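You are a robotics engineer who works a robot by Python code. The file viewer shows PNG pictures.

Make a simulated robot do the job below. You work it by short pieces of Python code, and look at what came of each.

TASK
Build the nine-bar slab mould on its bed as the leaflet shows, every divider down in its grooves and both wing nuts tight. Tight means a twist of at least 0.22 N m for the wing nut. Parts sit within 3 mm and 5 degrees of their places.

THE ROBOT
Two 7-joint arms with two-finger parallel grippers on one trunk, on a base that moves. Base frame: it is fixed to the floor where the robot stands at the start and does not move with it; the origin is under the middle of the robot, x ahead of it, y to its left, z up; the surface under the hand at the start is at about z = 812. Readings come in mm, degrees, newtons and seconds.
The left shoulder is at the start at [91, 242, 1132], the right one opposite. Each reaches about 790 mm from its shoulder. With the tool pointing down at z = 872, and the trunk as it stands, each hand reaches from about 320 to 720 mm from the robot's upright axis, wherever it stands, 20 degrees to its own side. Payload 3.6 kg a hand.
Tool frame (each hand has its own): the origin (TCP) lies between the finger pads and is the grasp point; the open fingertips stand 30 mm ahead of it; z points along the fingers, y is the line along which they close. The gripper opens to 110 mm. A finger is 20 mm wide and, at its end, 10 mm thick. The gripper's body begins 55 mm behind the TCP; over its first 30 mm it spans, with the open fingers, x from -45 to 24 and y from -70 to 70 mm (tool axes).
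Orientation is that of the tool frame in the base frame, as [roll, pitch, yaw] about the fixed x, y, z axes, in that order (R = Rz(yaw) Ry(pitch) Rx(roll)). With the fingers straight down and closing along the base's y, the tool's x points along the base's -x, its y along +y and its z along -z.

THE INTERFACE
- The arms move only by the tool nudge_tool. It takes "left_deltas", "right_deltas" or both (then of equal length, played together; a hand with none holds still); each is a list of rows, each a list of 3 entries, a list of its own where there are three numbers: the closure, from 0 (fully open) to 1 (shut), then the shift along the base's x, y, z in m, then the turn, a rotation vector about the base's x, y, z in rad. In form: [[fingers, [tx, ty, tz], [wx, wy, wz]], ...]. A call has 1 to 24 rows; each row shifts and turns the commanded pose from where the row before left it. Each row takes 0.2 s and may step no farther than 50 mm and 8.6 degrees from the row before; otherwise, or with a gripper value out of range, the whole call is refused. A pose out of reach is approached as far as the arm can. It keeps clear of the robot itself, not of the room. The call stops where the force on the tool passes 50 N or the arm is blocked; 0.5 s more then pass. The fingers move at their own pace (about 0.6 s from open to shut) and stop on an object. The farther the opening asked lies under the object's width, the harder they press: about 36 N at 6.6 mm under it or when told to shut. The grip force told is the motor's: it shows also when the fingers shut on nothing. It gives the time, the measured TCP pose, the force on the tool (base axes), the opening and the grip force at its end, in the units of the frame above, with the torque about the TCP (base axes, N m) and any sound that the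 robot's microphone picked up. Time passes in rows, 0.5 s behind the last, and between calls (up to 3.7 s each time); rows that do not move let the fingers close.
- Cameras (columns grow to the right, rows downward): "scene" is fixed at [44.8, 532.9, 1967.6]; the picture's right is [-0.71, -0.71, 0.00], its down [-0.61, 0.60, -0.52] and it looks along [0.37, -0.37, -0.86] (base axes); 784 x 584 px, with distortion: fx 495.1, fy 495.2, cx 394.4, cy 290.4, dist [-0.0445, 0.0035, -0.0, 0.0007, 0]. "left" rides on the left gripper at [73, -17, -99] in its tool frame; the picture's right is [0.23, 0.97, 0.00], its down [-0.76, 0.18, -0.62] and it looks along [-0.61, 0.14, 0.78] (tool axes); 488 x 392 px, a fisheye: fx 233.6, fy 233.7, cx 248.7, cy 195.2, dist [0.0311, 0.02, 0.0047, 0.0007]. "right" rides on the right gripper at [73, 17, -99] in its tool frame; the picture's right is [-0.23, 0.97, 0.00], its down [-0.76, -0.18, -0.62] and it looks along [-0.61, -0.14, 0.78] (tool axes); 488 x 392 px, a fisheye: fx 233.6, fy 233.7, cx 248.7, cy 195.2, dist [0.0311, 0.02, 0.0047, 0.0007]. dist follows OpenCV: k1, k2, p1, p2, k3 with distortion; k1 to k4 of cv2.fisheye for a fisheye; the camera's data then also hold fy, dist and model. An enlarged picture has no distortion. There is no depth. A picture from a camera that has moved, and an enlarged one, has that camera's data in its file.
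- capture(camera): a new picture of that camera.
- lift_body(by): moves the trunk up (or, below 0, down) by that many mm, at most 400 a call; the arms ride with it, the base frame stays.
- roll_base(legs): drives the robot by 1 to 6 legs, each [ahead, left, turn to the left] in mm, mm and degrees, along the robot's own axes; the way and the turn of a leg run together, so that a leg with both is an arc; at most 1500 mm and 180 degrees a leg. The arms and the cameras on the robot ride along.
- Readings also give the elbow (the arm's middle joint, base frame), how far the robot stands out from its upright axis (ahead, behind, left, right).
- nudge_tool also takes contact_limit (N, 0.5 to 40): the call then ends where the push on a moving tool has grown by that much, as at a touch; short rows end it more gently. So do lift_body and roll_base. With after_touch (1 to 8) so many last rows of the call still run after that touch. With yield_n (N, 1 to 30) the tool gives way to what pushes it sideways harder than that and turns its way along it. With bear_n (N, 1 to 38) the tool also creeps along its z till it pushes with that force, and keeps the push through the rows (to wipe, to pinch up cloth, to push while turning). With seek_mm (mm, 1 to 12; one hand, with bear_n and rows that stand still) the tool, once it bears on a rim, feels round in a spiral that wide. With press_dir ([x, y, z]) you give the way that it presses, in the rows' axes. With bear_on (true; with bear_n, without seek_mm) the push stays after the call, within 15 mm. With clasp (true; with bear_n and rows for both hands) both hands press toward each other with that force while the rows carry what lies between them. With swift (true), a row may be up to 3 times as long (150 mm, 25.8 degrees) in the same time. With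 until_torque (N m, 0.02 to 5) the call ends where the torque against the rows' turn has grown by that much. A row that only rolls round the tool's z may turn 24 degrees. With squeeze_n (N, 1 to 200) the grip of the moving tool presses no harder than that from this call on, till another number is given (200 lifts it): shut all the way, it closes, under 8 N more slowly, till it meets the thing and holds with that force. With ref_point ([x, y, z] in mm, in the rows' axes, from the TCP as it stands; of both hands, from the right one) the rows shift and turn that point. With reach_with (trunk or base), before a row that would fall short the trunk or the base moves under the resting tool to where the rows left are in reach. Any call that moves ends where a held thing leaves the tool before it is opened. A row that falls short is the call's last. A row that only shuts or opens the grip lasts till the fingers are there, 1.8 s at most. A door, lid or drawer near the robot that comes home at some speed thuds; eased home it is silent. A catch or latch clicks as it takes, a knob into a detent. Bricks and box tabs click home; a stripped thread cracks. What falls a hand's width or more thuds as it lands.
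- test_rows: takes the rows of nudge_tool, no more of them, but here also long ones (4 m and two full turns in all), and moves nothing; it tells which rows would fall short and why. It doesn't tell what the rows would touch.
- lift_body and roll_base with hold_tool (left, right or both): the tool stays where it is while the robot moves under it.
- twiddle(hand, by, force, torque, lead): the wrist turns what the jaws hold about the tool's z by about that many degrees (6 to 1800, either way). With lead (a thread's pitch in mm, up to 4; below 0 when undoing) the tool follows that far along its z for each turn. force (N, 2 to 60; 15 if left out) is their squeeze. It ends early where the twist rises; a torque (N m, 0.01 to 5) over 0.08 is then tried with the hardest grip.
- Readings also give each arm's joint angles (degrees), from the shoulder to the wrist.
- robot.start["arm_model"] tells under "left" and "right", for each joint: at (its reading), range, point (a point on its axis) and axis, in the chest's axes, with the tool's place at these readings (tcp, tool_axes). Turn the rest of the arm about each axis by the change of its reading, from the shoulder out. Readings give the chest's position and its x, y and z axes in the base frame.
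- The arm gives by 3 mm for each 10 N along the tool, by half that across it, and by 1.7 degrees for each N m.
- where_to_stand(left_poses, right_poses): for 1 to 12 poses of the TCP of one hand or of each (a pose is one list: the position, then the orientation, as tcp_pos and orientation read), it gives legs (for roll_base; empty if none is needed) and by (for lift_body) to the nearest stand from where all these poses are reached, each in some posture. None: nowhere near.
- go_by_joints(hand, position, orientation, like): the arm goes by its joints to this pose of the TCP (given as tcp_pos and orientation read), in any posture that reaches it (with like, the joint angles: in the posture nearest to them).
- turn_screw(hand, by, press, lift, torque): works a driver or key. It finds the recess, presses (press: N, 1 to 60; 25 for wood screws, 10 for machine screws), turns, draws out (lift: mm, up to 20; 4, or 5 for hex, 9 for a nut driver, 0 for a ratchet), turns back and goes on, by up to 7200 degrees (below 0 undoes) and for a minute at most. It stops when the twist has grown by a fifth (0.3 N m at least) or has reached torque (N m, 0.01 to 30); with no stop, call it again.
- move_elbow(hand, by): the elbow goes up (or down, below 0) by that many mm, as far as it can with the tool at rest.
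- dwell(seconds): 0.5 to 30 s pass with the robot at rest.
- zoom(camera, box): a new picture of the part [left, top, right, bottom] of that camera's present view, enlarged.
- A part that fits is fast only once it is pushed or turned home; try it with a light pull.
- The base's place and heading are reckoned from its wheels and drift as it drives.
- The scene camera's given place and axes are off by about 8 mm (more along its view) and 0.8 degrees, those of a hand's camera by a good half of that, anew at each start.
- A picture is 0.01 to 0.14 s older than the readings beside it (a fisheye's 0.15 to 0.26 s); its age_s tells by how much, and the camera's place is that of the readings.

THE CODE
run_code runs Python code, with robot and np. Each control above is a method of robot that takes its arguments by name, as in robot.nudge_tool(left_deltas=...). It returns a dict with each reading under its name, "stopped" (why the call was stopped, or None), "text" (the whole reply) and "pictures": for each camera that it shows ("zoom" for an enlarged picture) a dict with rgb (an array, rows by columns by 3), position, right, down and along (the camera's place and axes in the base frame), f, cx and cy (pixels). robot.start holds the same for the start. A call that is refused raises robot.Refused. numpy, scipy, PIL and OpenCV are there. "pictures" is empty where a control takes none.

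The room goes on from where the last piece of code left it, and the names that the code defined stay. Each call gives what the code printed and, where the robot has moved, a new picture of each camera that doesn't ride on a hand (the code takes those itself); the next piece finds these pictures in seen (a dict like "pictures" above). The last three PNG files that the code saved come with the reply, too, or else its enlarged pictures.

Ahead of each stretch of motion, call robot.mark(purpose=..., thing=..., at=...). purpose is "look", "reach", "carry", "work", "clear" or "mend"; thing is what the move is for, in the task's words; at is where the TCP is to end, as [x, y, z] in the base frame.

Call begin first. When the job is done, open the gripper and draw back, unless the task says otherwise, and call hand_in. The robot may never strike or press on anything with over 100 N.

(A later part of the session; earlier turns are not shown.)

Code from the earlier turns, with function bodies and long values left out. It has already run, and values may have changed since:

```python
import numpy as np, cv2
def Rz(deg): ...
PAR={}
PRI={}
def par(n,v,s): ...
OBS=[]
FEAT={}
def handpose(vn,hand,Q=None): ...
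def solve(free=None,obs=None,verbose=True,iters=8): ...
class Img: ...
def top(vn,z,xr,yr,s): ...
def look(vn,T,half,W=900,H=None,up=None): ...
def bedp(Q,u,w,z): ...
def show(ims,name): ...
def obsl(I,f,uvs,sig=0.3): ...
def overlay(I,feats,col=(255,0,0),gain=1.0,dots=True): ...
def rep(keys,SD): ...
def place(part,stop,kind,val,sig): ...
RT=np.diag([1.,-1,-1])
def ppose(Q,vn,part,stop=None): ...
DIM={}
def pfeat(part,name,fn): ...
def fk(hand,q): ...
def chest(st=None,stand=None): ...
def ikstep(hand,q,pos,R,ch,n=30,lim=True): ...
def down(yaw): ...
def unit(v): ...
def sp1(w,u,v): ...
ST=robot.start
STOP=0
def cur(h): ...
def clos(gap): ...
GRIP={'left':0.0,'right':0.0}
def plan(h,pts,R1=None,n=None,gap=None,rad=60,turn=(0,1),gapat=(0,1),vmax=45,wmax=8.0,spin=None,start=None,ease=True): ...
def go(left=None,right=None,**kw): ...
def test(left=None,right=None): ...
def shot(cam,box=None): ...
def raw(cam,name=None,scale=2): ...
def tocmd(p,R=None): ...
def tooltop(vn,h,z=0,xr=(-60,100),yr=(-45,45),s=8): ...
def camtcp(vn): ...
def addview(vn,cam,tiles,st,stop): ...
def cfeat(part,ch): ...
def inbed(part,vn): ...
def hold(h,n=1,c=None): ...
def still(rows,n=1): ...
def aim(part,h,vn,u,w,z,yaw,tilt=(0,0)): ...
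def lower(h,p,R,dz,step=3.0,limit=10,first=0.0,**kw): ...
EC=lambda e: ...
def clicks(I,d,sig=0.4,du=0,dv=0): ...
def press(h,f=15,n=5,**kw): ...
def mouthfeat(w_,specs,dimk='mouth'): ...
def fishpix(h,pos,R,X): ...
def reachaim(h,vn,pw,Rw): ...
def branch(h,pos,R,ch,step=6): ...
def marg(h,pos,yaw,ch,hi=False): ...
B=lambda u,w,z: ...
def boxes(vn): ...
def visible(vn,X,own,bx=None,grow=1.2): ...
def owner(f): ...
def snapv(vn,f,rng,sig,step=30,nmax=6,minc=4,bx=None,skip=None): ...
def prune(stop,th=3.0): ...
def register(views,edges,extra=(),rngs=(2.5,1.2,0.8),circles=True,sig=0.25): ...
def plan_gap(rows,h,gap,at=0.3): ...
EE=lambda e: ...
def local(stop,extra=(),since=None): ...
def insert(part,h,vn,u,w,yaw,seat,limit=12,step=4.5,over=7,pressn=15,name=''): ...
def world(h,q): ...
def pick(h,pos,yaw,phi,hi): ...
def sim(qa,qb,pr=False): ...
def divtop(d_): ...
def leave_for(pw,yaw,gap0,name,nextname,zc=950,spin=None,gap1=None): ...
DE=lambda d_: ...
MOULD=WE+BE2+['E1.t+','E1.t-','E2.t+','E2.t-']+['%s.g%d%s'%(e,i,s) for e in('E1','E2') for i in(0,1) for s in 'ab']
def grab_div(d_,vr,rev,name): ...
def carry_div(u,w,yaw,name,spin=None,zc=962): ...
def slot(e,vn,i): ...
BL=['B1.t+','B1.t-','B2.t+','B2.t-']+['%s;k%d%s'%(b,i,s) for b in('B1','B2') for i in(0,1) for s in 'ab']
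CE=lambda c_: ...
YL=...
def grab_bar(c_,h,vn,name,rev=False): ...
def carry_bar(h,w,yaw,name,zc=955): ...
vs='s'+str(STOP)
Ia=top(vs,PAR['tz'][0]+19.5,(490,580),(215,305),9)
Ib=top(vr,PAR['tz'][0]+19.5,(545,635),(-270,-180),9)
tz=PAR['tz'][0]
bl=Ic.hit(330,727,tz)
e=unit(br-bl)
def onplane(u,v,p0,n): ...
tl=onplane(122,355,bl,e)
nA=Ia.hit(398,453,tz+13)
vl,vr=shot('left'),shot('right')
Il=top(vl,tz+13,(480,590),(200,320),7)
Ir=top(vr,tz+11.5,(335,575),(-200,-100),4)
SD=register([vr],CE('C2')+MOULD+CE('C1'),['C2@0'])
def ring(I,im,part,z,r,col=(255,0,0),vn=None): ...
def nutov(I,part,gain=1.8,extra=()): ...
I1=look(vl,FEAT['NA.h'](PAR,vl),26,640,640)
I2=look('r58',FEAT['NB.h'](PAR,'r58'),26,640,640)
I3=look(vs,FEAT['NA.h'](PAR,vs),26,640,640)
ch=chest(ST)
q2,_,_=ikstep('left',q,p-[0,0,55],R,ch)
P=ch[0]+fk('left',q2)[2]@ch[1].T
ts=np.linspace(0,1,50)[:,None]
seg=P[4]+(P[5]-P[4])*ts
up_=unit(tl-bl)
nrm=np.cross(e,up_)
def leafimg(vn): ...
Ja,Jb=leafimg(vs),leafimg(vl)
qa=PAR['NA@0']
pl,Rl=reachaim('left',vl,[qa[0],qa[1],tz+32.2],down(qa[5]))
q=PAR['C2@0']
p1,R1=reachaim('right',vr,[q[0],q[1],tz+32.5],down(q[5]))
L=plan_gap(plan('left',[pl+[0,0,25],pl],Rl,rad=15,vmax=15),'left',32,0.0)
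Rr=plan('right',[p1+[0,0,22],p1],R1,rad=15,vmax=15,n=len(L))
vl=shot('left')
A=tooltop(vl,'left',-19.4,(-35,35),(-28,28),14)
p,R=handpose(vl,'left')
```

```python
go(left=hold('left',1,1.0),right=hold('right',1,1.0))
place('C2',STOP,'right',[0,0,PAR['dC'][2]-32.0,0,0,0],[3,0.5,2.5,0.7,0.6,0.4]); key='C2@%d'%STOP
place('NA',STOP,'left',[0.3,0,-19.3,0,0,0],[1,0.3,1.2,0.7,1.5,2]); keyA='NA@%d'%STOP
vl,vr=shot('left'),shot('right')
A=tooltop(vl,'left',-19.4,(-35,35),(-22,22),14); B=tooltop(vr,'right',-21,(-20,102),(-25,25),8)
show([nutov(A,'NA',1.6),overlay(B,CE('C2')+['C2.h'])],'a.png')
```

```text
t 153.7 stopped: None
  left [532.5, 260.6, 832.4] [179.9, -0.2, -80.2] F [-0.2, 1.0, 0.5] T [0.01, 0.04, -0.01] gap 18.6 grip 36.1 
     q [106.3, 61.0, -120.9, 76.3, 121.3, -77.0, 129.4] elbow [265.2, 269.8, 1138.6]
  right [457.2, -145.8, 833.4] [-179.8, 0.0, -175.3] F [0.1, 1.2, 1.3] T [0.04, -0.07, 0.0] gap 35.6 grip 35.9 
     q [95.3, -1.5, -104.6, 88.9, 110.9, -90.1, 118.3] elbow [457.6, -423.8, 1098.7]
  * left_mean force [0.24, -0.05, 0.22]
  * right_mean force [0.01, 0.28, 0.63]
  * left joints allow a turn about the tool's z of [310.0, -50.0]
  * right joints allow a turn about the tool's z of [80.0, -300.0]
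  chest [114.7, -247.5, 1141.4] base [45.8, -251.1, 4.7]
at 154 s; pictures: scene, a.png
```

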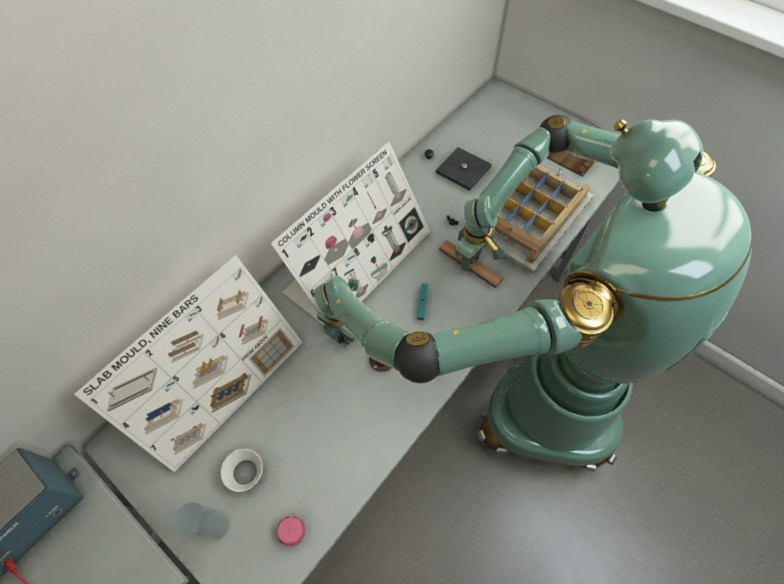

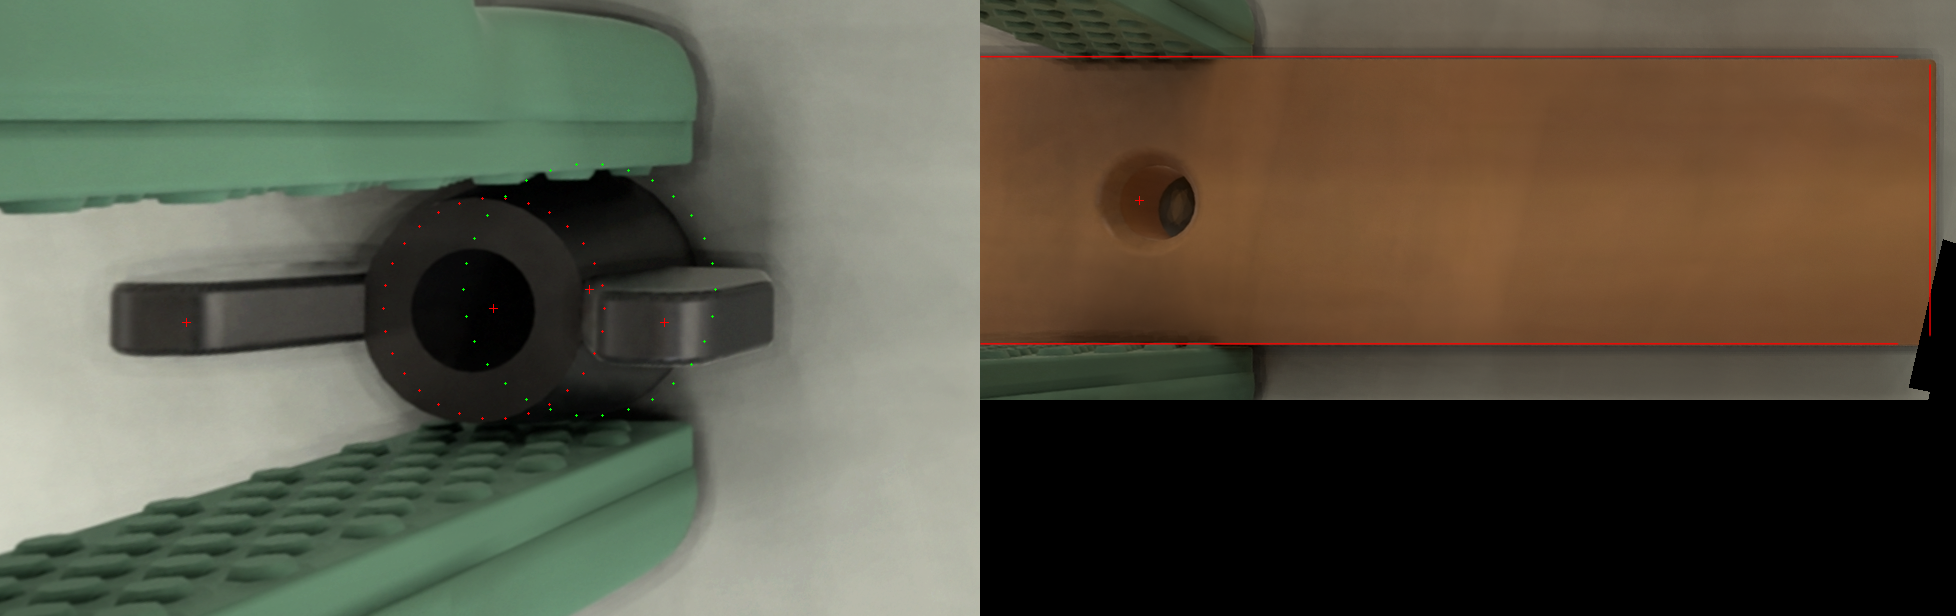

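```python
clicks(B,{'C2.h':(1149,202)},0.4,du=980)
p,R=cur('right'); p2,R2=tocmd(bedp(PAR,0,-141.8,67+7+32.5),down(PAR['bed'][3]+180))
pl,Rl=cur('left'); pw,Rw=tocmd([520,50,968],down(268))
Rr=plan('right',[[p[0],p[1],957],[p2[0],p2[1],957],p2],R2,rad=[50,25],turn=(0.2,0.85))
L=plan('left',[[pl[0],pl[1],968],pw],Rw,rad=45,turn=(0.6,1),n=len(Rr))
print([a[0].round(0).tolist() for a in plan.poses])
Rr=still(Rr,2); L=still(L,2)
if test(left=L,right=Rr):
    robot.mark(purpose='carry',thing='second clamp bar (right hand); first wing nut lifted (left hand)',at=p2.round(1).tolist()); go(left=L,right=Rr)
    vl,vr=shot('left'),shot('right')
    B=tooltop(vr,'right',-21,(-70,110),(-45,45),8); A=tooltop(vl,'left',-19.4,(-35,35),(-22,22),14)
    show([overlay(B,CE('C2')+['C2.h','tipR']+MOULD)],'a.png'); show([nutov(A,'NA',1.6)],'b.png')
```

```text
[[532.0, 261.0, 847.0], [532.0, 261.0, 873.0], [532.0, 261.0, 899.0], [532.0, 261.0, 925.0], [532.0, 254.0, 950.0], [531.0, 234.0, 966.0], [530.0, 208.0, 968.0], [528.0, 182.0, 968.0], [527.0, 156.0, 968.0], [525.0, 130.0, 968.0], [524.0, 104.0, 968.0], [522.0, 78.0, 968.0], [521.0, 59.0, 968.0], [521.0, 52.0, 968.0]]
test: every row is in reach
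t 157.2 stopped: None
  left [520.6, 51.2, 966.9] [-179.9, 0.4, -92.4] F [-0.3, -0.1, 0.2] T [-0.02, 0.02, 0.01] gap 18.6 grip 35.9 
     q [124.1, 50.2, -116.9, 105.5, 129.7, -93.4, 161.7] elbow [307.2, 235.8, 1211.2]
  right [463.2, -551.2, 920.9] [179.7, 0.0, -173.8] F [0.3, 0.0, -0.7] T [0.02, -0.04, -0.03] gap 35.6 grip 36.1 
     q [104.9, 76.2, -99.8, 127.8, 118.9, -101.8, 81.6] elbow [280.7, -773.0, 1140.7]
  * left_mean force [-0.33, -0.58, 0.12]
  * right_mean force [0.12, 0.25, -0.77]
  * left joints allow a turn about the tool's z of [360.0, -20.0]
  * right joints allow a turn about the tool's z of [90.0, -260.0]
  chest [114.8, -247.9, 1141.7] base [45.8, -251.2, 4.7]
at 157 s; pictures: scene, a.png, b.png
```

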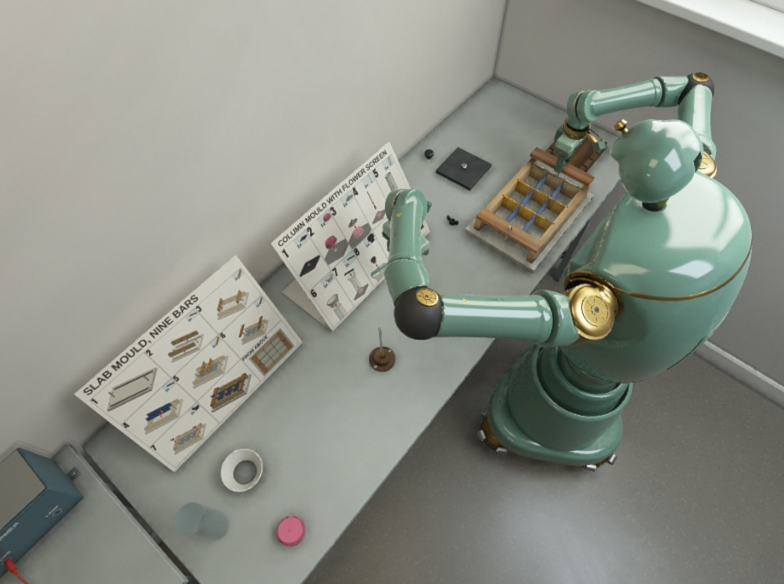

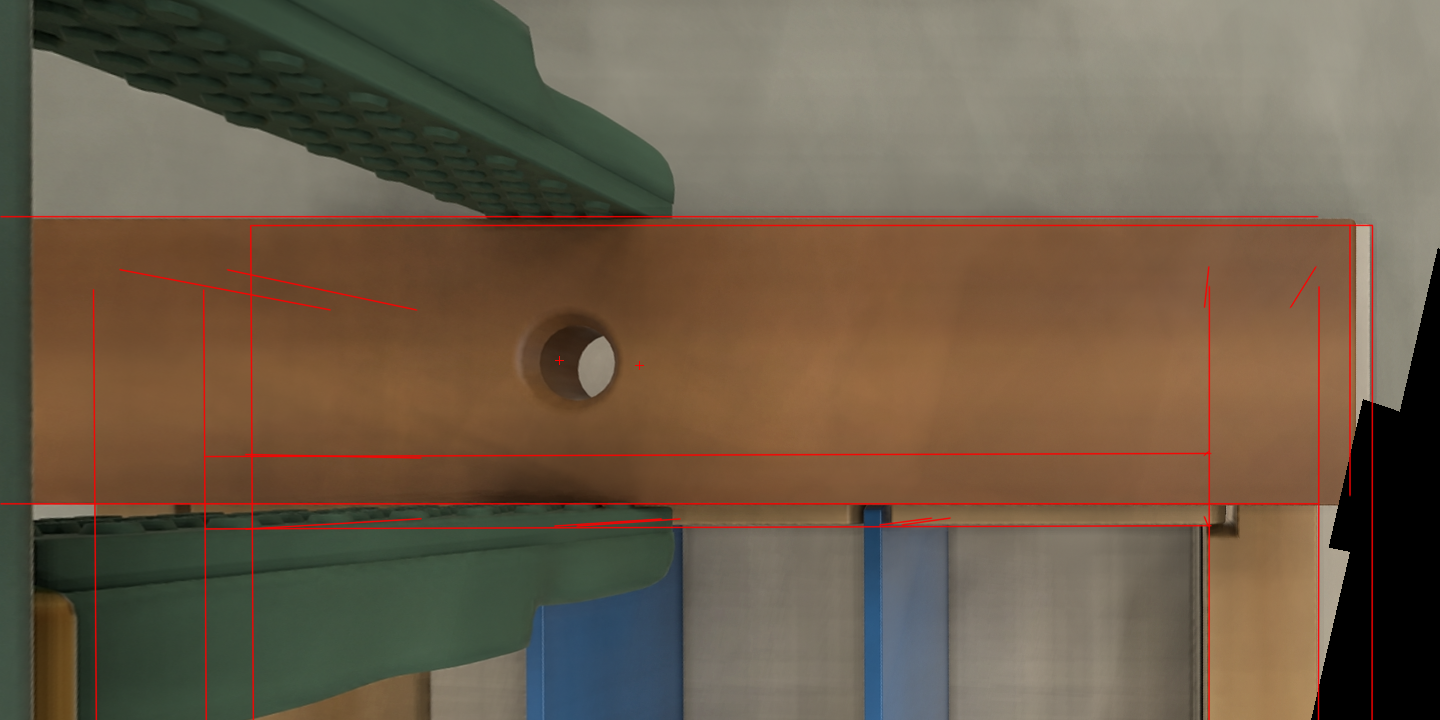

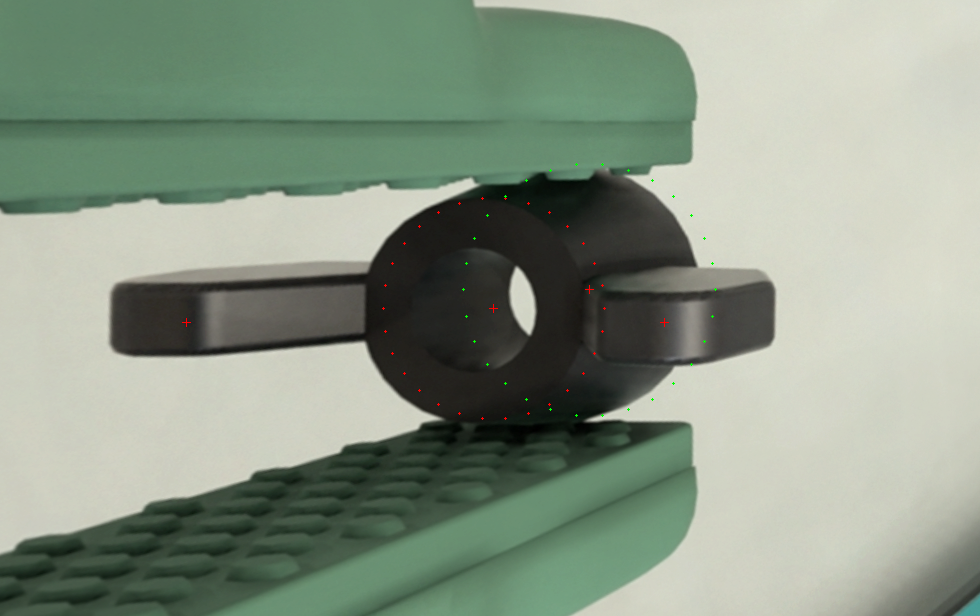

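```python
clicks(B,{'C2.h':(568,362)},0.4); obsl(B,'C2.e+',[(1355,240),(1355,380)])
SD=register([vr],MOULD+BL+YL+CE('C2')+CE('C1'),[key],rngs=(2,1.0,0.8))
rep([key,'n_%d_right'%STOP],SD); print(inbed('C2',vr))
Ir=top(vr,818.5+45,(330,580),(-600,-350),4)
show([overlay(Ir,MOULD+BL+YL+CE('C2')+['C2.h'])],'a.png')
```

```text
registered ['r63'] points 89 dropped 1 rms 0.67
C2@62 [  0.86  -0.12 -21.28   0.03  -0.02  -0.02] +- [0.24 0.14 0.5  0.69 0.5  0.14]
n_63_right [ 0.34  0.04  0.7  -0.04  0.27 -0.04] +- [0.13 0.09 0.21 0.06 0.06 0.03]
[  -0.12 -140.45   82.35   -0.28   -0.29  179.94]
at 157 s; pictures: a.png
```

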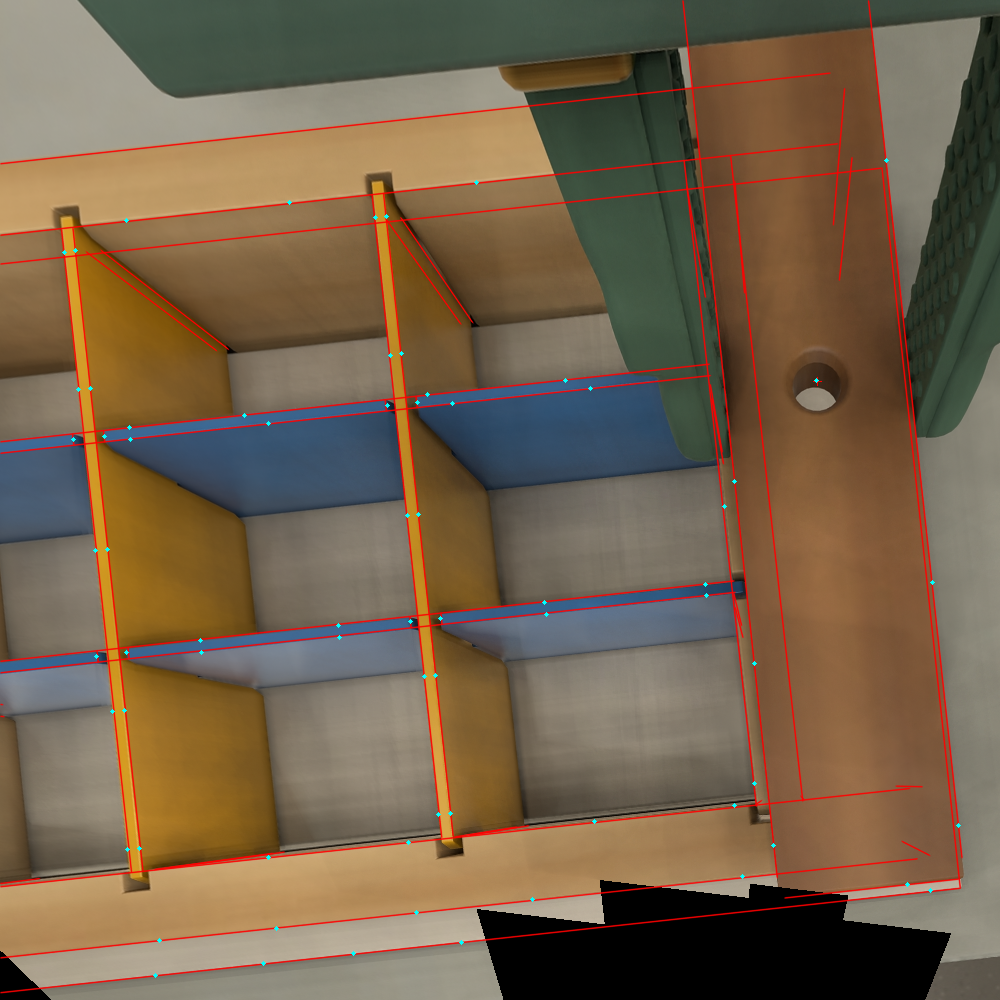

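```python
insert('C2','right',vr,0.0,-141.8,180,56.5,limit=8,pressn=0,name='second clamp bar')
vr=shot('right')
SD=register([vr],MOULD+BL+YL+CE('C2')+CE('C1'),[key])
print(inbed('C2',vr))
B=tooltop(vr,'right',-21.3,(-70,110),(-45,45),8)
show([overlay(B,CE('C2')+['C2.h','tipR'])],'a.png')
```

```text
t 159.5 stopped: stopped in row 8 (right hand): the force on the tool changed by as much as was asked; the commanded pose now lies on the row's line, as far along as the tool got
  right [462.4, -554.0, 896.3] [-179.8, 0.4, -173.7] F [2.1, 1.3, 0.4] T [-0.01, -0.01, 0.01] gap 35.6 grip 36.0 
     q [100.9, 76.1, -100.5, 127.4, 112.9, -97.7, 79.9] elbow [280.1, -775.5, 1132.4]
  * right joints allow a turn about the tool's z of [90.0, -250.0]
  * stopped in row 8 (right hand) the force on the tool changed by as much as was asked; the commanded pose now lies on the row's line, as far along as the tool got
  chest [114.6, -247.7, 1141.7] base [45.8, -251.1, 4.7]
  went down 24.6
top now about 57.8 seat 56.5
registered ['r64'] points 154 dropped 0 rms 0.83
[  -0.6  -143.02   58.18    0.23    0.14 -180.  ]
at 160 s; pictures: scene, a.png
```

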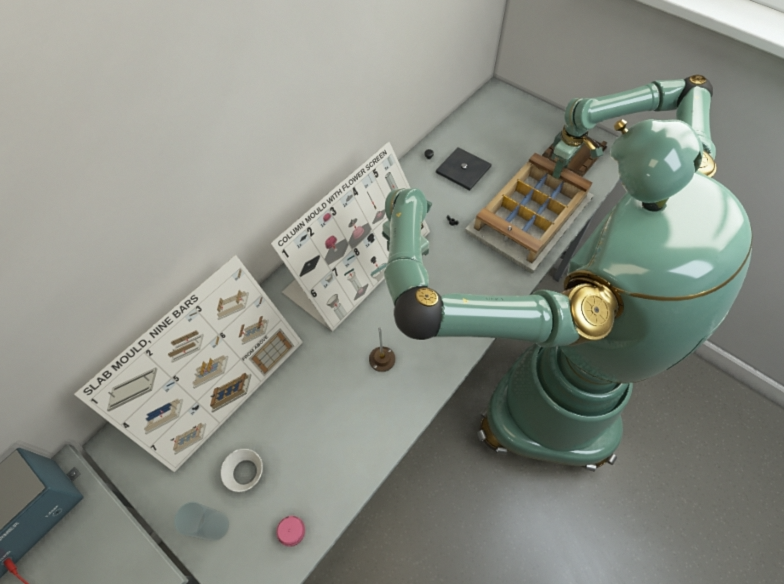

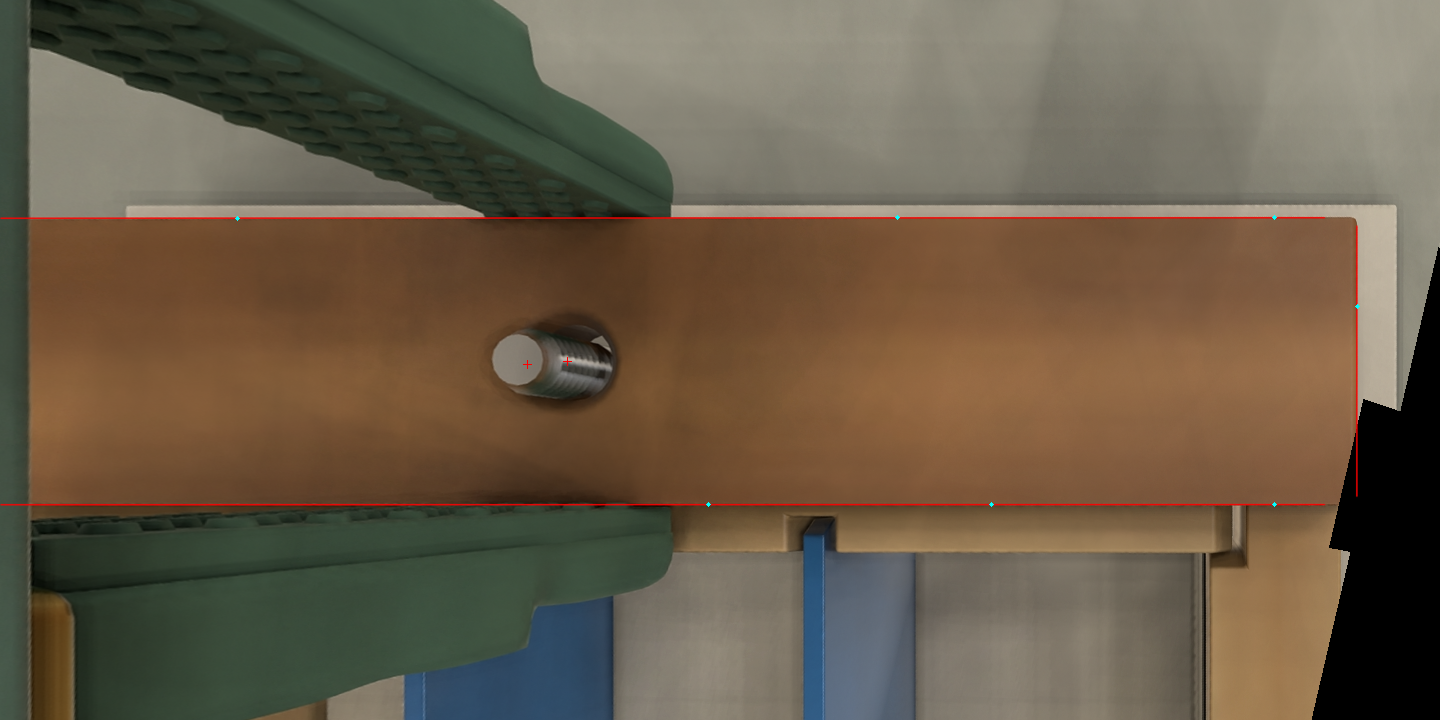

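```python
c2=inbed('C2',vr)
clicks(B,{'tipR':(517,359)},0.2)
for vn,I,f,uv in((vr,B,'tipR',(517,359)),):
    for z in (65,66,67,68): print(f,z,Rz(-PAR['bed'][3])@(I.hit(*uv,PAR['bed'][2]+z)-PAR['bed'][:3]))
I2=look('l58',bedp(PAR,0,141.8,61),12,800,600)
for z in (65,66,67,68): print('tipL',z,Rz(-PAR['bed'][3])@(I2.hit(394,203,PAR['bed'][2]+z)-PAR['bed'][:3]))
print([(o['v'],o['f']) for o in OBS if o['f'].startswith('tip')])
Ir=top('r57',tz+3,(500,760),(-330,-60),3.5); show([Ir.rgb],'a.png')
```

```text
tipR 65 [   1.03 -142.42   65.  ]
tipR 66 [   0.36 -142.29   66.  ]
tipR 67 [  -0.31 -142.17   67.  ]
tipR 68 [  -0.99 -142.05   68.  ]
tipL 65 [  0.87 142.14  65.  ]
tipL 66 [  0.25 142.02  66.  ]
tipL 67 [ -0.37 141.91  67.  ]
tipL 68 [ -0.99 141.79  68.  ]
[('s0', 'tipR'), ('l0', 'tipL'), ('l0', 'tipR'), ('r0', 'tipL'), ('r0', 'tipR'), ('r1', 'tipL'), ('r1', 'tipR'), ('s1', 'tipL'), ('s1', 'tipR'), ('r4', 'tipL'), ('s10', 'tipL'), ('s10', 'tipR'), ('l17', 'tipL'), ('l17', 'tipR'), ('l18', 'tipL'), ('l18', 'tipR'), ('r27', 'tipL'), ('l27', 'tipL'), ('l33', 'tipL'), ('l33', 'tipR'), ('l39', 'tipL'), ('r55', 'tipL'), ('r55', 'tipR'), ('r64', 'tipR')]
at 160 s; pictures: a.png
```

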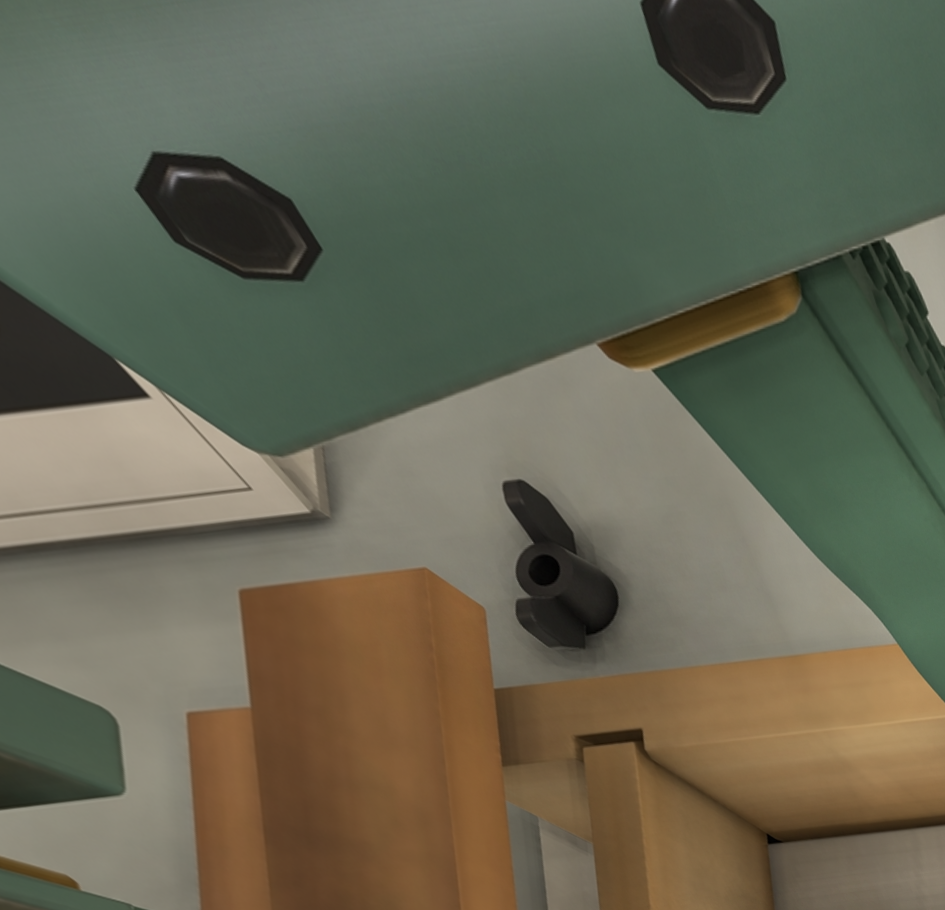

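```python
PAR['bedd'][8]=66.3; PRI['bedd'][0][8]=66.3
p,R=cur('right'); qb=PAR['NB@0']; pB,RB=tocmd([qb[0],qb[1],tz+86],down(qb[5]+180))
g0=GRIP['right']; GRIP['right']=clos(50)
Rr=plan('right',[[p[0],p[1],965],[pB[0],pB[1],965],pB],RB,rad=[45,55],spin=180,turn=(0.08,0.82),wmax=8.4)
Rr=still(plan_gap(Rr,'right',40,0.5),1); GRIP['right']=g0
print(len(Rr),[a[0].round(0).tolist() for a in plan.poses])
if test(right=Rr):
    robot.mark(purpose='clear',thing='second clamp bar',at=p.tolist())
    go(right=[[clos(50),[0,0,-0.0006],[0,0,0]]])
    place('C2',STOP,'bed',[c2[0],c2[1],56.7,0,0,c2[5]],[0.4,0.4,0.5,0.1,0.1,0.3])
    robot.mark(purpose='reach',thing='second wing nut',at=pB.round(1).tolist()); go(right=Rr)
    vr=shot('right')
    I1=look(vr,FEAT['NB.h'](PAR,vr),26,640,640); Ir=top(vr,818.5+45,(420,660),(-380,-140),4)
    show([nutov(I1,'NB'),overlay(Ir,MOULD+CE('C1'))],'a.png')
```

```text
27 [[462.0, -554.0, 921.0], [464.0, -550.0, 944.0], [468.0, -541.0, 956.0], [473.0, -528.0, 963.0], [478.0, -513.0, 965.0], [484.0, -498.0, 965.0], [490.0, -484.0, 965.0], [495.0, -469.0, 965.0], [501.0, -454.0, 965.0], [507.0, -440.0, 965.0], [513.0, -425.0, 965.0], [518.0, -410.0, 965.0], [524.0, -396.0, 965.0], [530.0, -381.0, 965.0], [536.0, -366.0, 965.0], [541.0, -352.0, 965.0], [547.0, -337.0, 965.0], [553.0, -322.0, 965.0], [558.0, -308.0, 965.0], [564.0, -293.0, 965.0], [570.0, -278.0, 965.0], [576.0, -264.0, 964.0], [581.0, -250.0, 961.0], [590.0, -226.0, 931.0], [591.0, -223.0, 900.0], [591.0, -223.0, 887.0]]
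test: every row is in reach
t 160.1 stopped: None
  right [462.7, -552.9, 894.4] [-179.8, 0.3, -173.7] F [-0.1, 0.5, -0.2] T [0.01, 0.01, -0.01] gap 50.4 grip 0.0 
     q [100.8, 76.0, -100.6, 127.4, 112.9, -97.6, 79.9] elbow [280.1, -775.5, 1132.4]
  * right joints allow a turn about the tool's z of [90.0, -250.0]
  chest [114.7, -247.9, 1141.7] base [45.8, -251.2, 4.7]
t 166.1 stopped: None
  right [589.4, -221.3, 885.7] [179.8, 0.2, 5.8] F [-0.3, 0.0, 1.0] T [-0.02, 0.01, 0.02] gap 40.5 grip 0.1 
     q [80.8, 6.4, -70.3, 73.5, 109.1, -124.5, -76.3] elbow [447.3, -470.1, 1038.9]
  * right joints allow a turn about the tool's z of [290.0, -100.0]
  chest [114.7, -247.7, 1141.7] base [45.8, -251.1, 4.7]
at 166 s; pictures: scene, a.png
```

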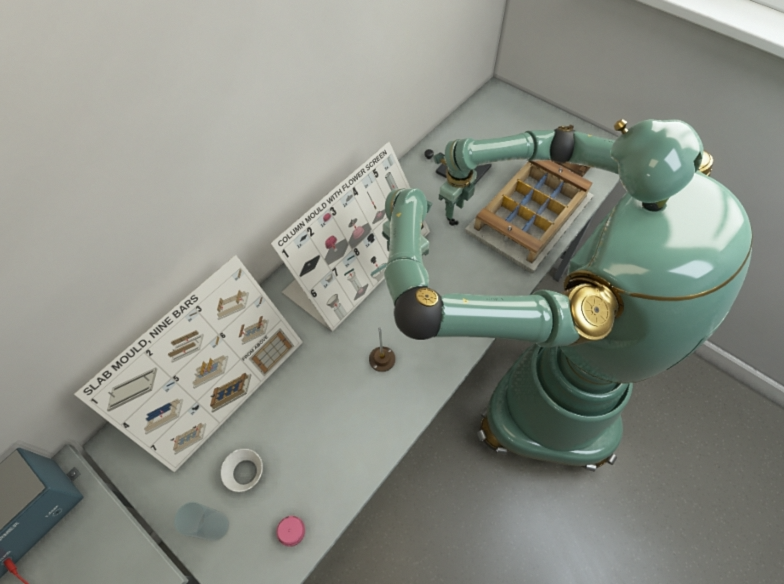

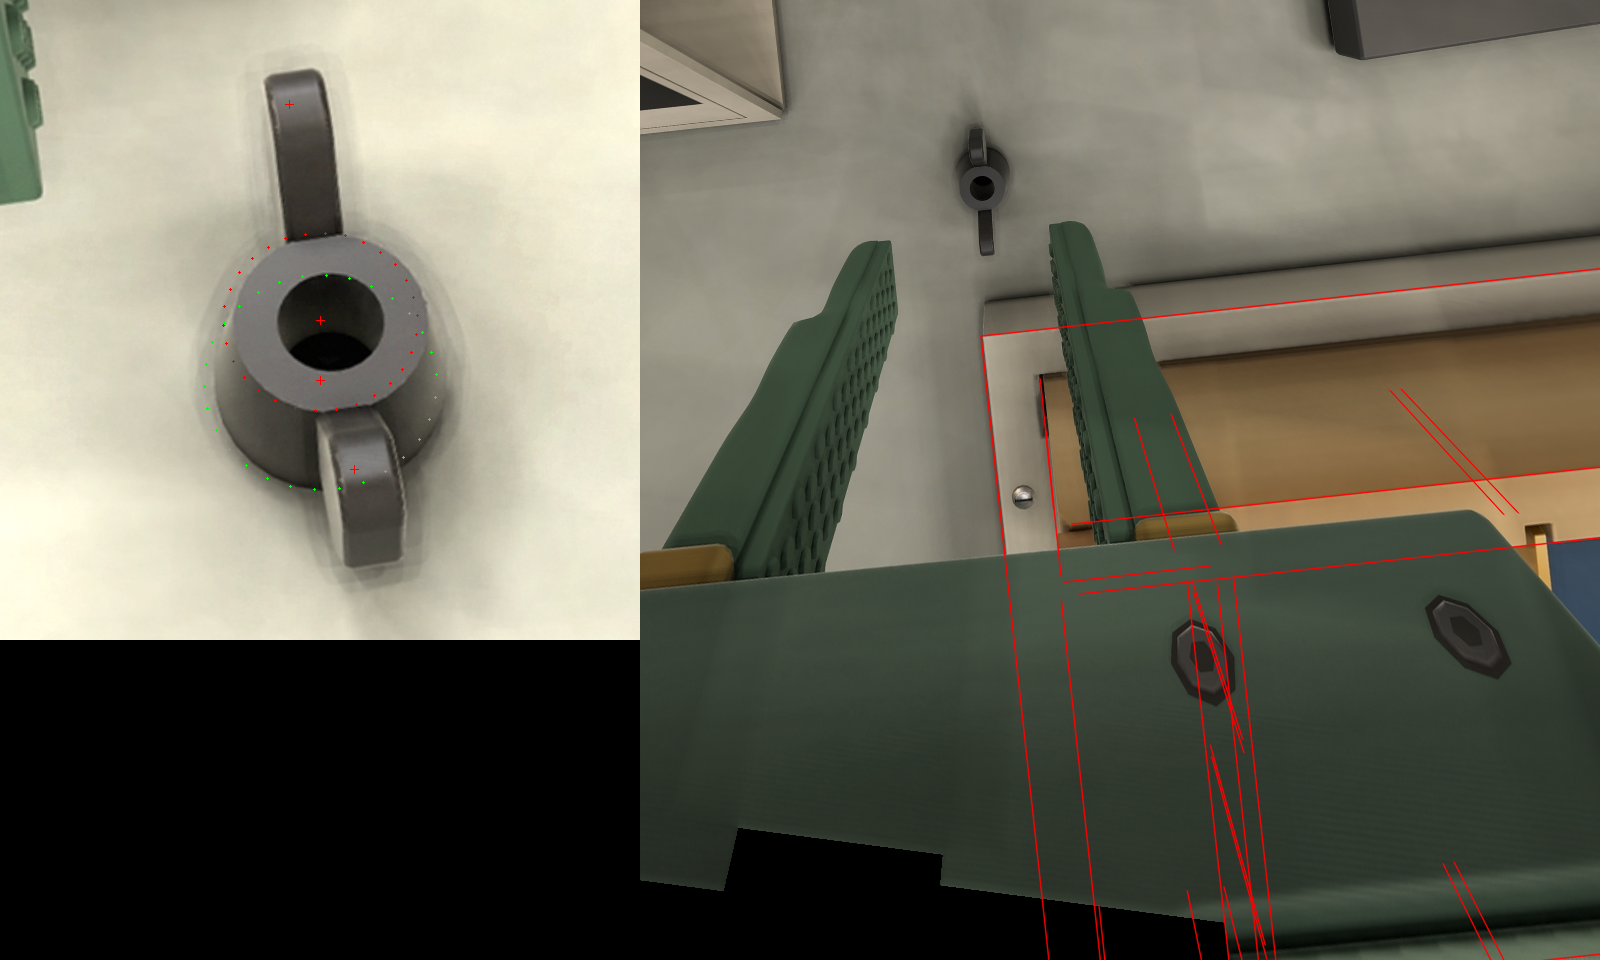

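```python
clicks(I1,{'NB.h':(331,323)},0.2); clicks(I1,{'NB.w+':(298,104),'NB.w-':(367,472)},0.4)
SD=register([vr],MOULD)
SD,_=solve(['NB@0','n_%d_right'%STOP],[o for o in OBS if o['f'].startswith('NB.') or o['v']==vr],verbose=False); rep(['NB@0','n_%d_right'%STOP],SD)
qb=PAR['NB@0']; p1,R1=reachaim('right',vr,[qb[0],qb[1],tz+32.8],down(qb[5]+180))
Rr=plan_gap(plan('right',[p1+[0,0,25],p1],R1,rad=15,vmax=15),'right',32,0.0)
robot.mark(purpose='reach',thing='second wing nut',at=p1.round(1).tolist())
go(right=still(Rr))
vr=shot('right')
B=tooltop(vr,'right',-19.4,(-35,35),(-28,28),14)
show([nutov(B,'NB',1.6)],'a.png')
p,R=handpose(vr,'right'); print((R@RT).T@(FEAT['NB.h'](PAR,vr)-p))
```

```text
registered ['r66'] points 15 dropped 1 rms 1.54
NB@0 [ 590.94 -224.08   -0.      0.     -0.    186.02] +- [0.24 0.25 0.01 0.01 0.01 0.91]
n_66_right [ 0.32  0.64  0.22  0.03 -0.04 -0.01] +- [0.5  0.28 0.66 0.14 0.19 0.11]
t 168.0 stopped: None
  right [593.8, -224.4, 833.3] [-179.8, -0.1, 5.9] F [0.1, -0.5, -1.0] T [0.0, -0.02, 0.0] gap 32.4 grip 0.0 
     q [74.8, 5.9, -69.9, 70.5, 99.2, -117.7, -83.4] elbow [434.7, -469.6, 1005.6]
  * right joints allow a turn about the tool's z of [260.0, -90.0]
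  chest [114.8, -247.7, 1141.7] base [45.8, -251.1, 4.7]
[ -1.96   2.02 -19.86]
at 168 s; pictures: scene, a.png
```

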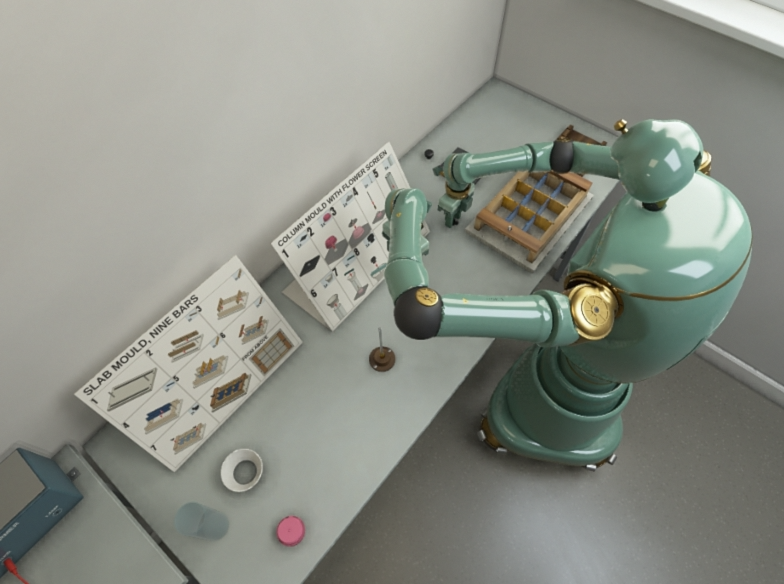

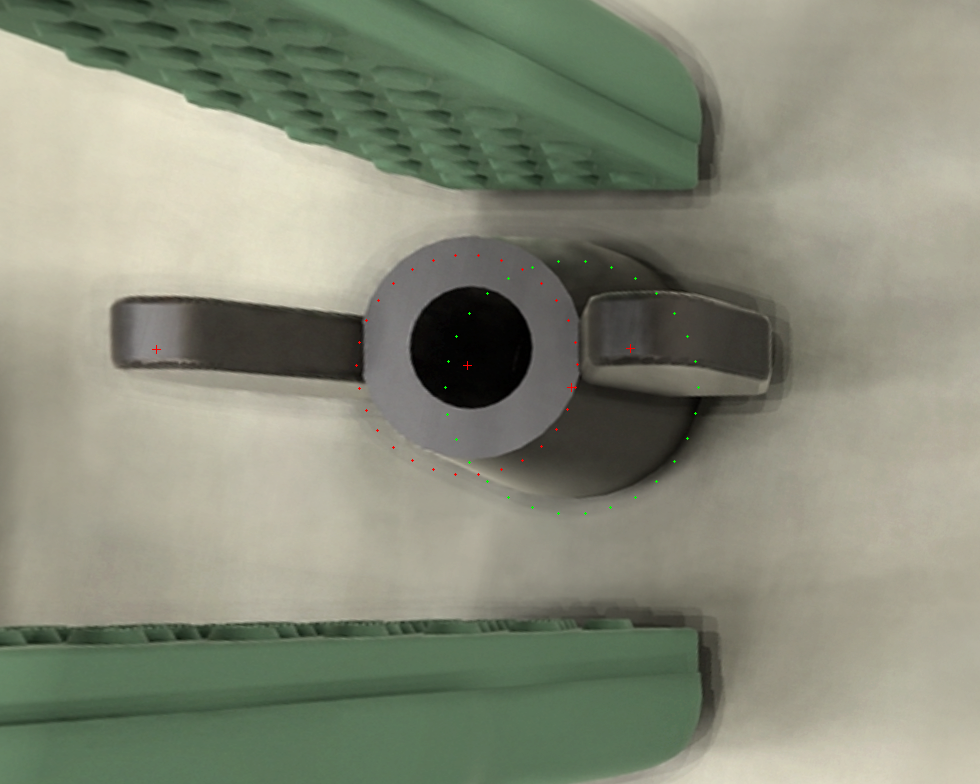

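```python
d=Rz(5.9)@np.array([-1.2,3.0,0])/1000
go(right=[[GRIP['right'],d.tolist(),[0,0,0]]]+hold('right',1)+hold('right',1,1.0))
place('NB',STOP,'right',[0,0,-19.3,0,0,180],[1,0.3,1.2,0.7,1.5,2]); keyB='NB@%d'%STOP
vr=shot('right')
B=tooltop(vr,'right',-19.4,(-35,35),(-22,22),14)
show([nutov(B,'NB',1.6)],'a.png')
```

```text
t 168.9 stopped: None
  right [592.1, -220.9, 833.2] [-179.8, -0.1, 5.9] F [-0.2, -0.2, 0.7] T [0.03, 0.0, 0.02] gap 18.3 grip 36.1 
     q [74.9, 5.6, -70.0, 70.4, 99.4, -117.8, -83.0] elbow [434.7, -466.3, 1009.5]
  * left_mean force [0.23, -0.56, -0.19]
  * right_mean force [-0.13, 0.17, 0.24]
  * right joints allow a turn about the tool's z of [260.0, -90.0]
  chest [114.7, -247.7, 1141.7] base [45.8, -251.1, 4.7]
at 169 s; pictures: scene, a.png
```

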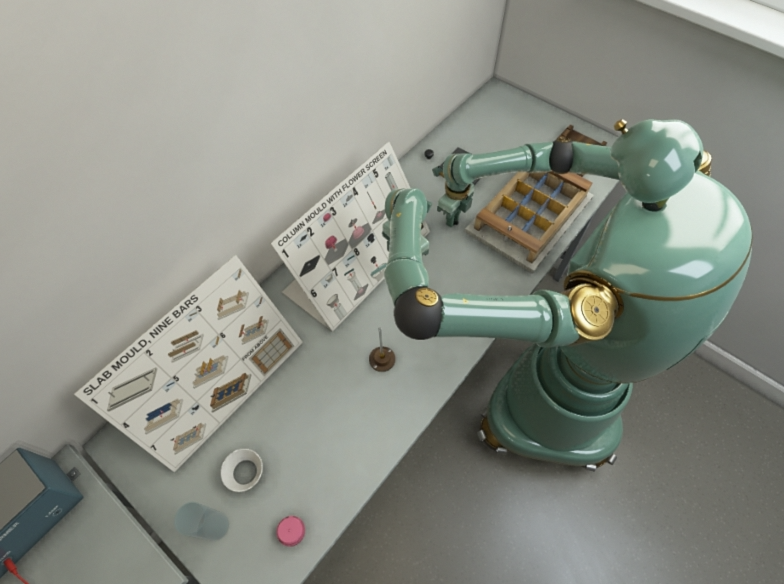

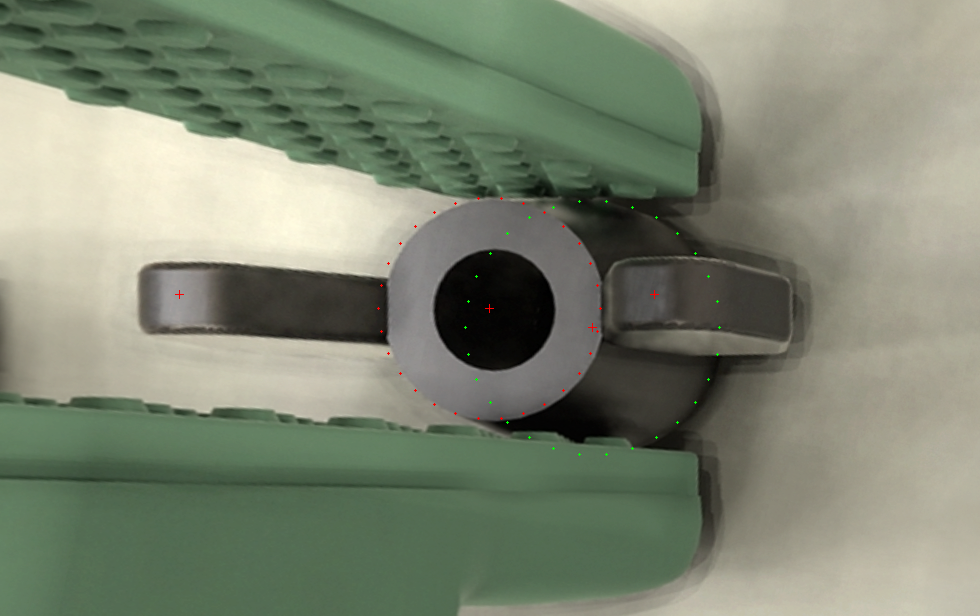

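```python
clicks(B,{'NB.h':(494,310)},0.15)
p,R=cur('right'); p2,R2=tocmd(bedp(PAR,0,-142.1,66.3+6+32.2),down(66))
Rr=plan('right',[[p[0],p[1],952],[p2[0],p2[1],952],p2],R2,rad=[45,25],spin=60,turn=(0.25,0.9),vmax=40); PR=list(plan.poses)
pl,Rl=cur('left'); p3,R3=tocmd(bedp(PAR,0,142.0,66.3+6+30.6),down(222))
n0=3
L=hold('left',n0)+plan('left',[[p3[0],p3[1],952],p3],R3,rad=25,turn=(0.1,0.85),n=len(Rr)-n0); PL=[(pl,Rl)]*n0+list(plan.poses)
print(len(L),len(Rr),[int(np.linalg.norm(a[0]-b[0])) for a,b in zip(PL,PR)])
L=still(L,2); Rr=still(Rr,2)
if test(left=L,right=Rr):
    robot.mark(purpose='carry',thing='both wing nuts, to the studs',at=p3.round(1).tolist()); go(left=L,right=Rr)
    vl,vr=shot('left'),shot('right')
    A=tooltop(vl,'left',-45,(-70,110),(-80,80),5); B=tooltop(vr,'right',-45,(-70,110),(-80,80),5)
    show([overlay(A,MOULD+CE('C1')+['tipL']),overlay(B,MOULD+CE('C2')+['tipR'])],'a.png')
    show([raw('left'),raw('right')],'b.png')
```

```text
14 14 [303, 291, 287, 291, 290, 288, 287, 286, 285, 284, 283, 282, 283, 284]
test: every row is in reach
t 172.6 stopped: None
  left [433.5, -270.1, 921.7] [-179.8, -0.2, -138.2] F [0.6, -0.3, -0.7] T [0.01, -0.02, -0.03] gap 18.6 grip 35.9 
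     q [113.3, 2.8, -106.4, 104.3, 123.2, -85.3, 160.3] elbow [421.8, 5.5, 1196.2]
  right [463.2, -553.3, 923.0] [179.9, -0.3, 65.8] F [-0.1, -0.8, 0.6] T [-0.03, 0.0, 0.0] gap 18.1 grip 35.4 
     q [48.4, 69.2, -35.0, 128.0, 125.8, -129.2, -145.8] elbow [271.7, -764.2, 1051.7]
  * left_mean force [0.21, 0.04, 0.07]
  * right_mean force [0.11, -0.61, -0.32]
  * left joints allow a turn about the tool's z of [360.0, -50.0]
  * right joints allow a turn about the tool's z of [320.0, -50.0]
  chest [115.4, -248.0, 1142.4] base [45.8, -251.2, 4.7]
at 173 s; pictures: scene, a.png, b.png
```

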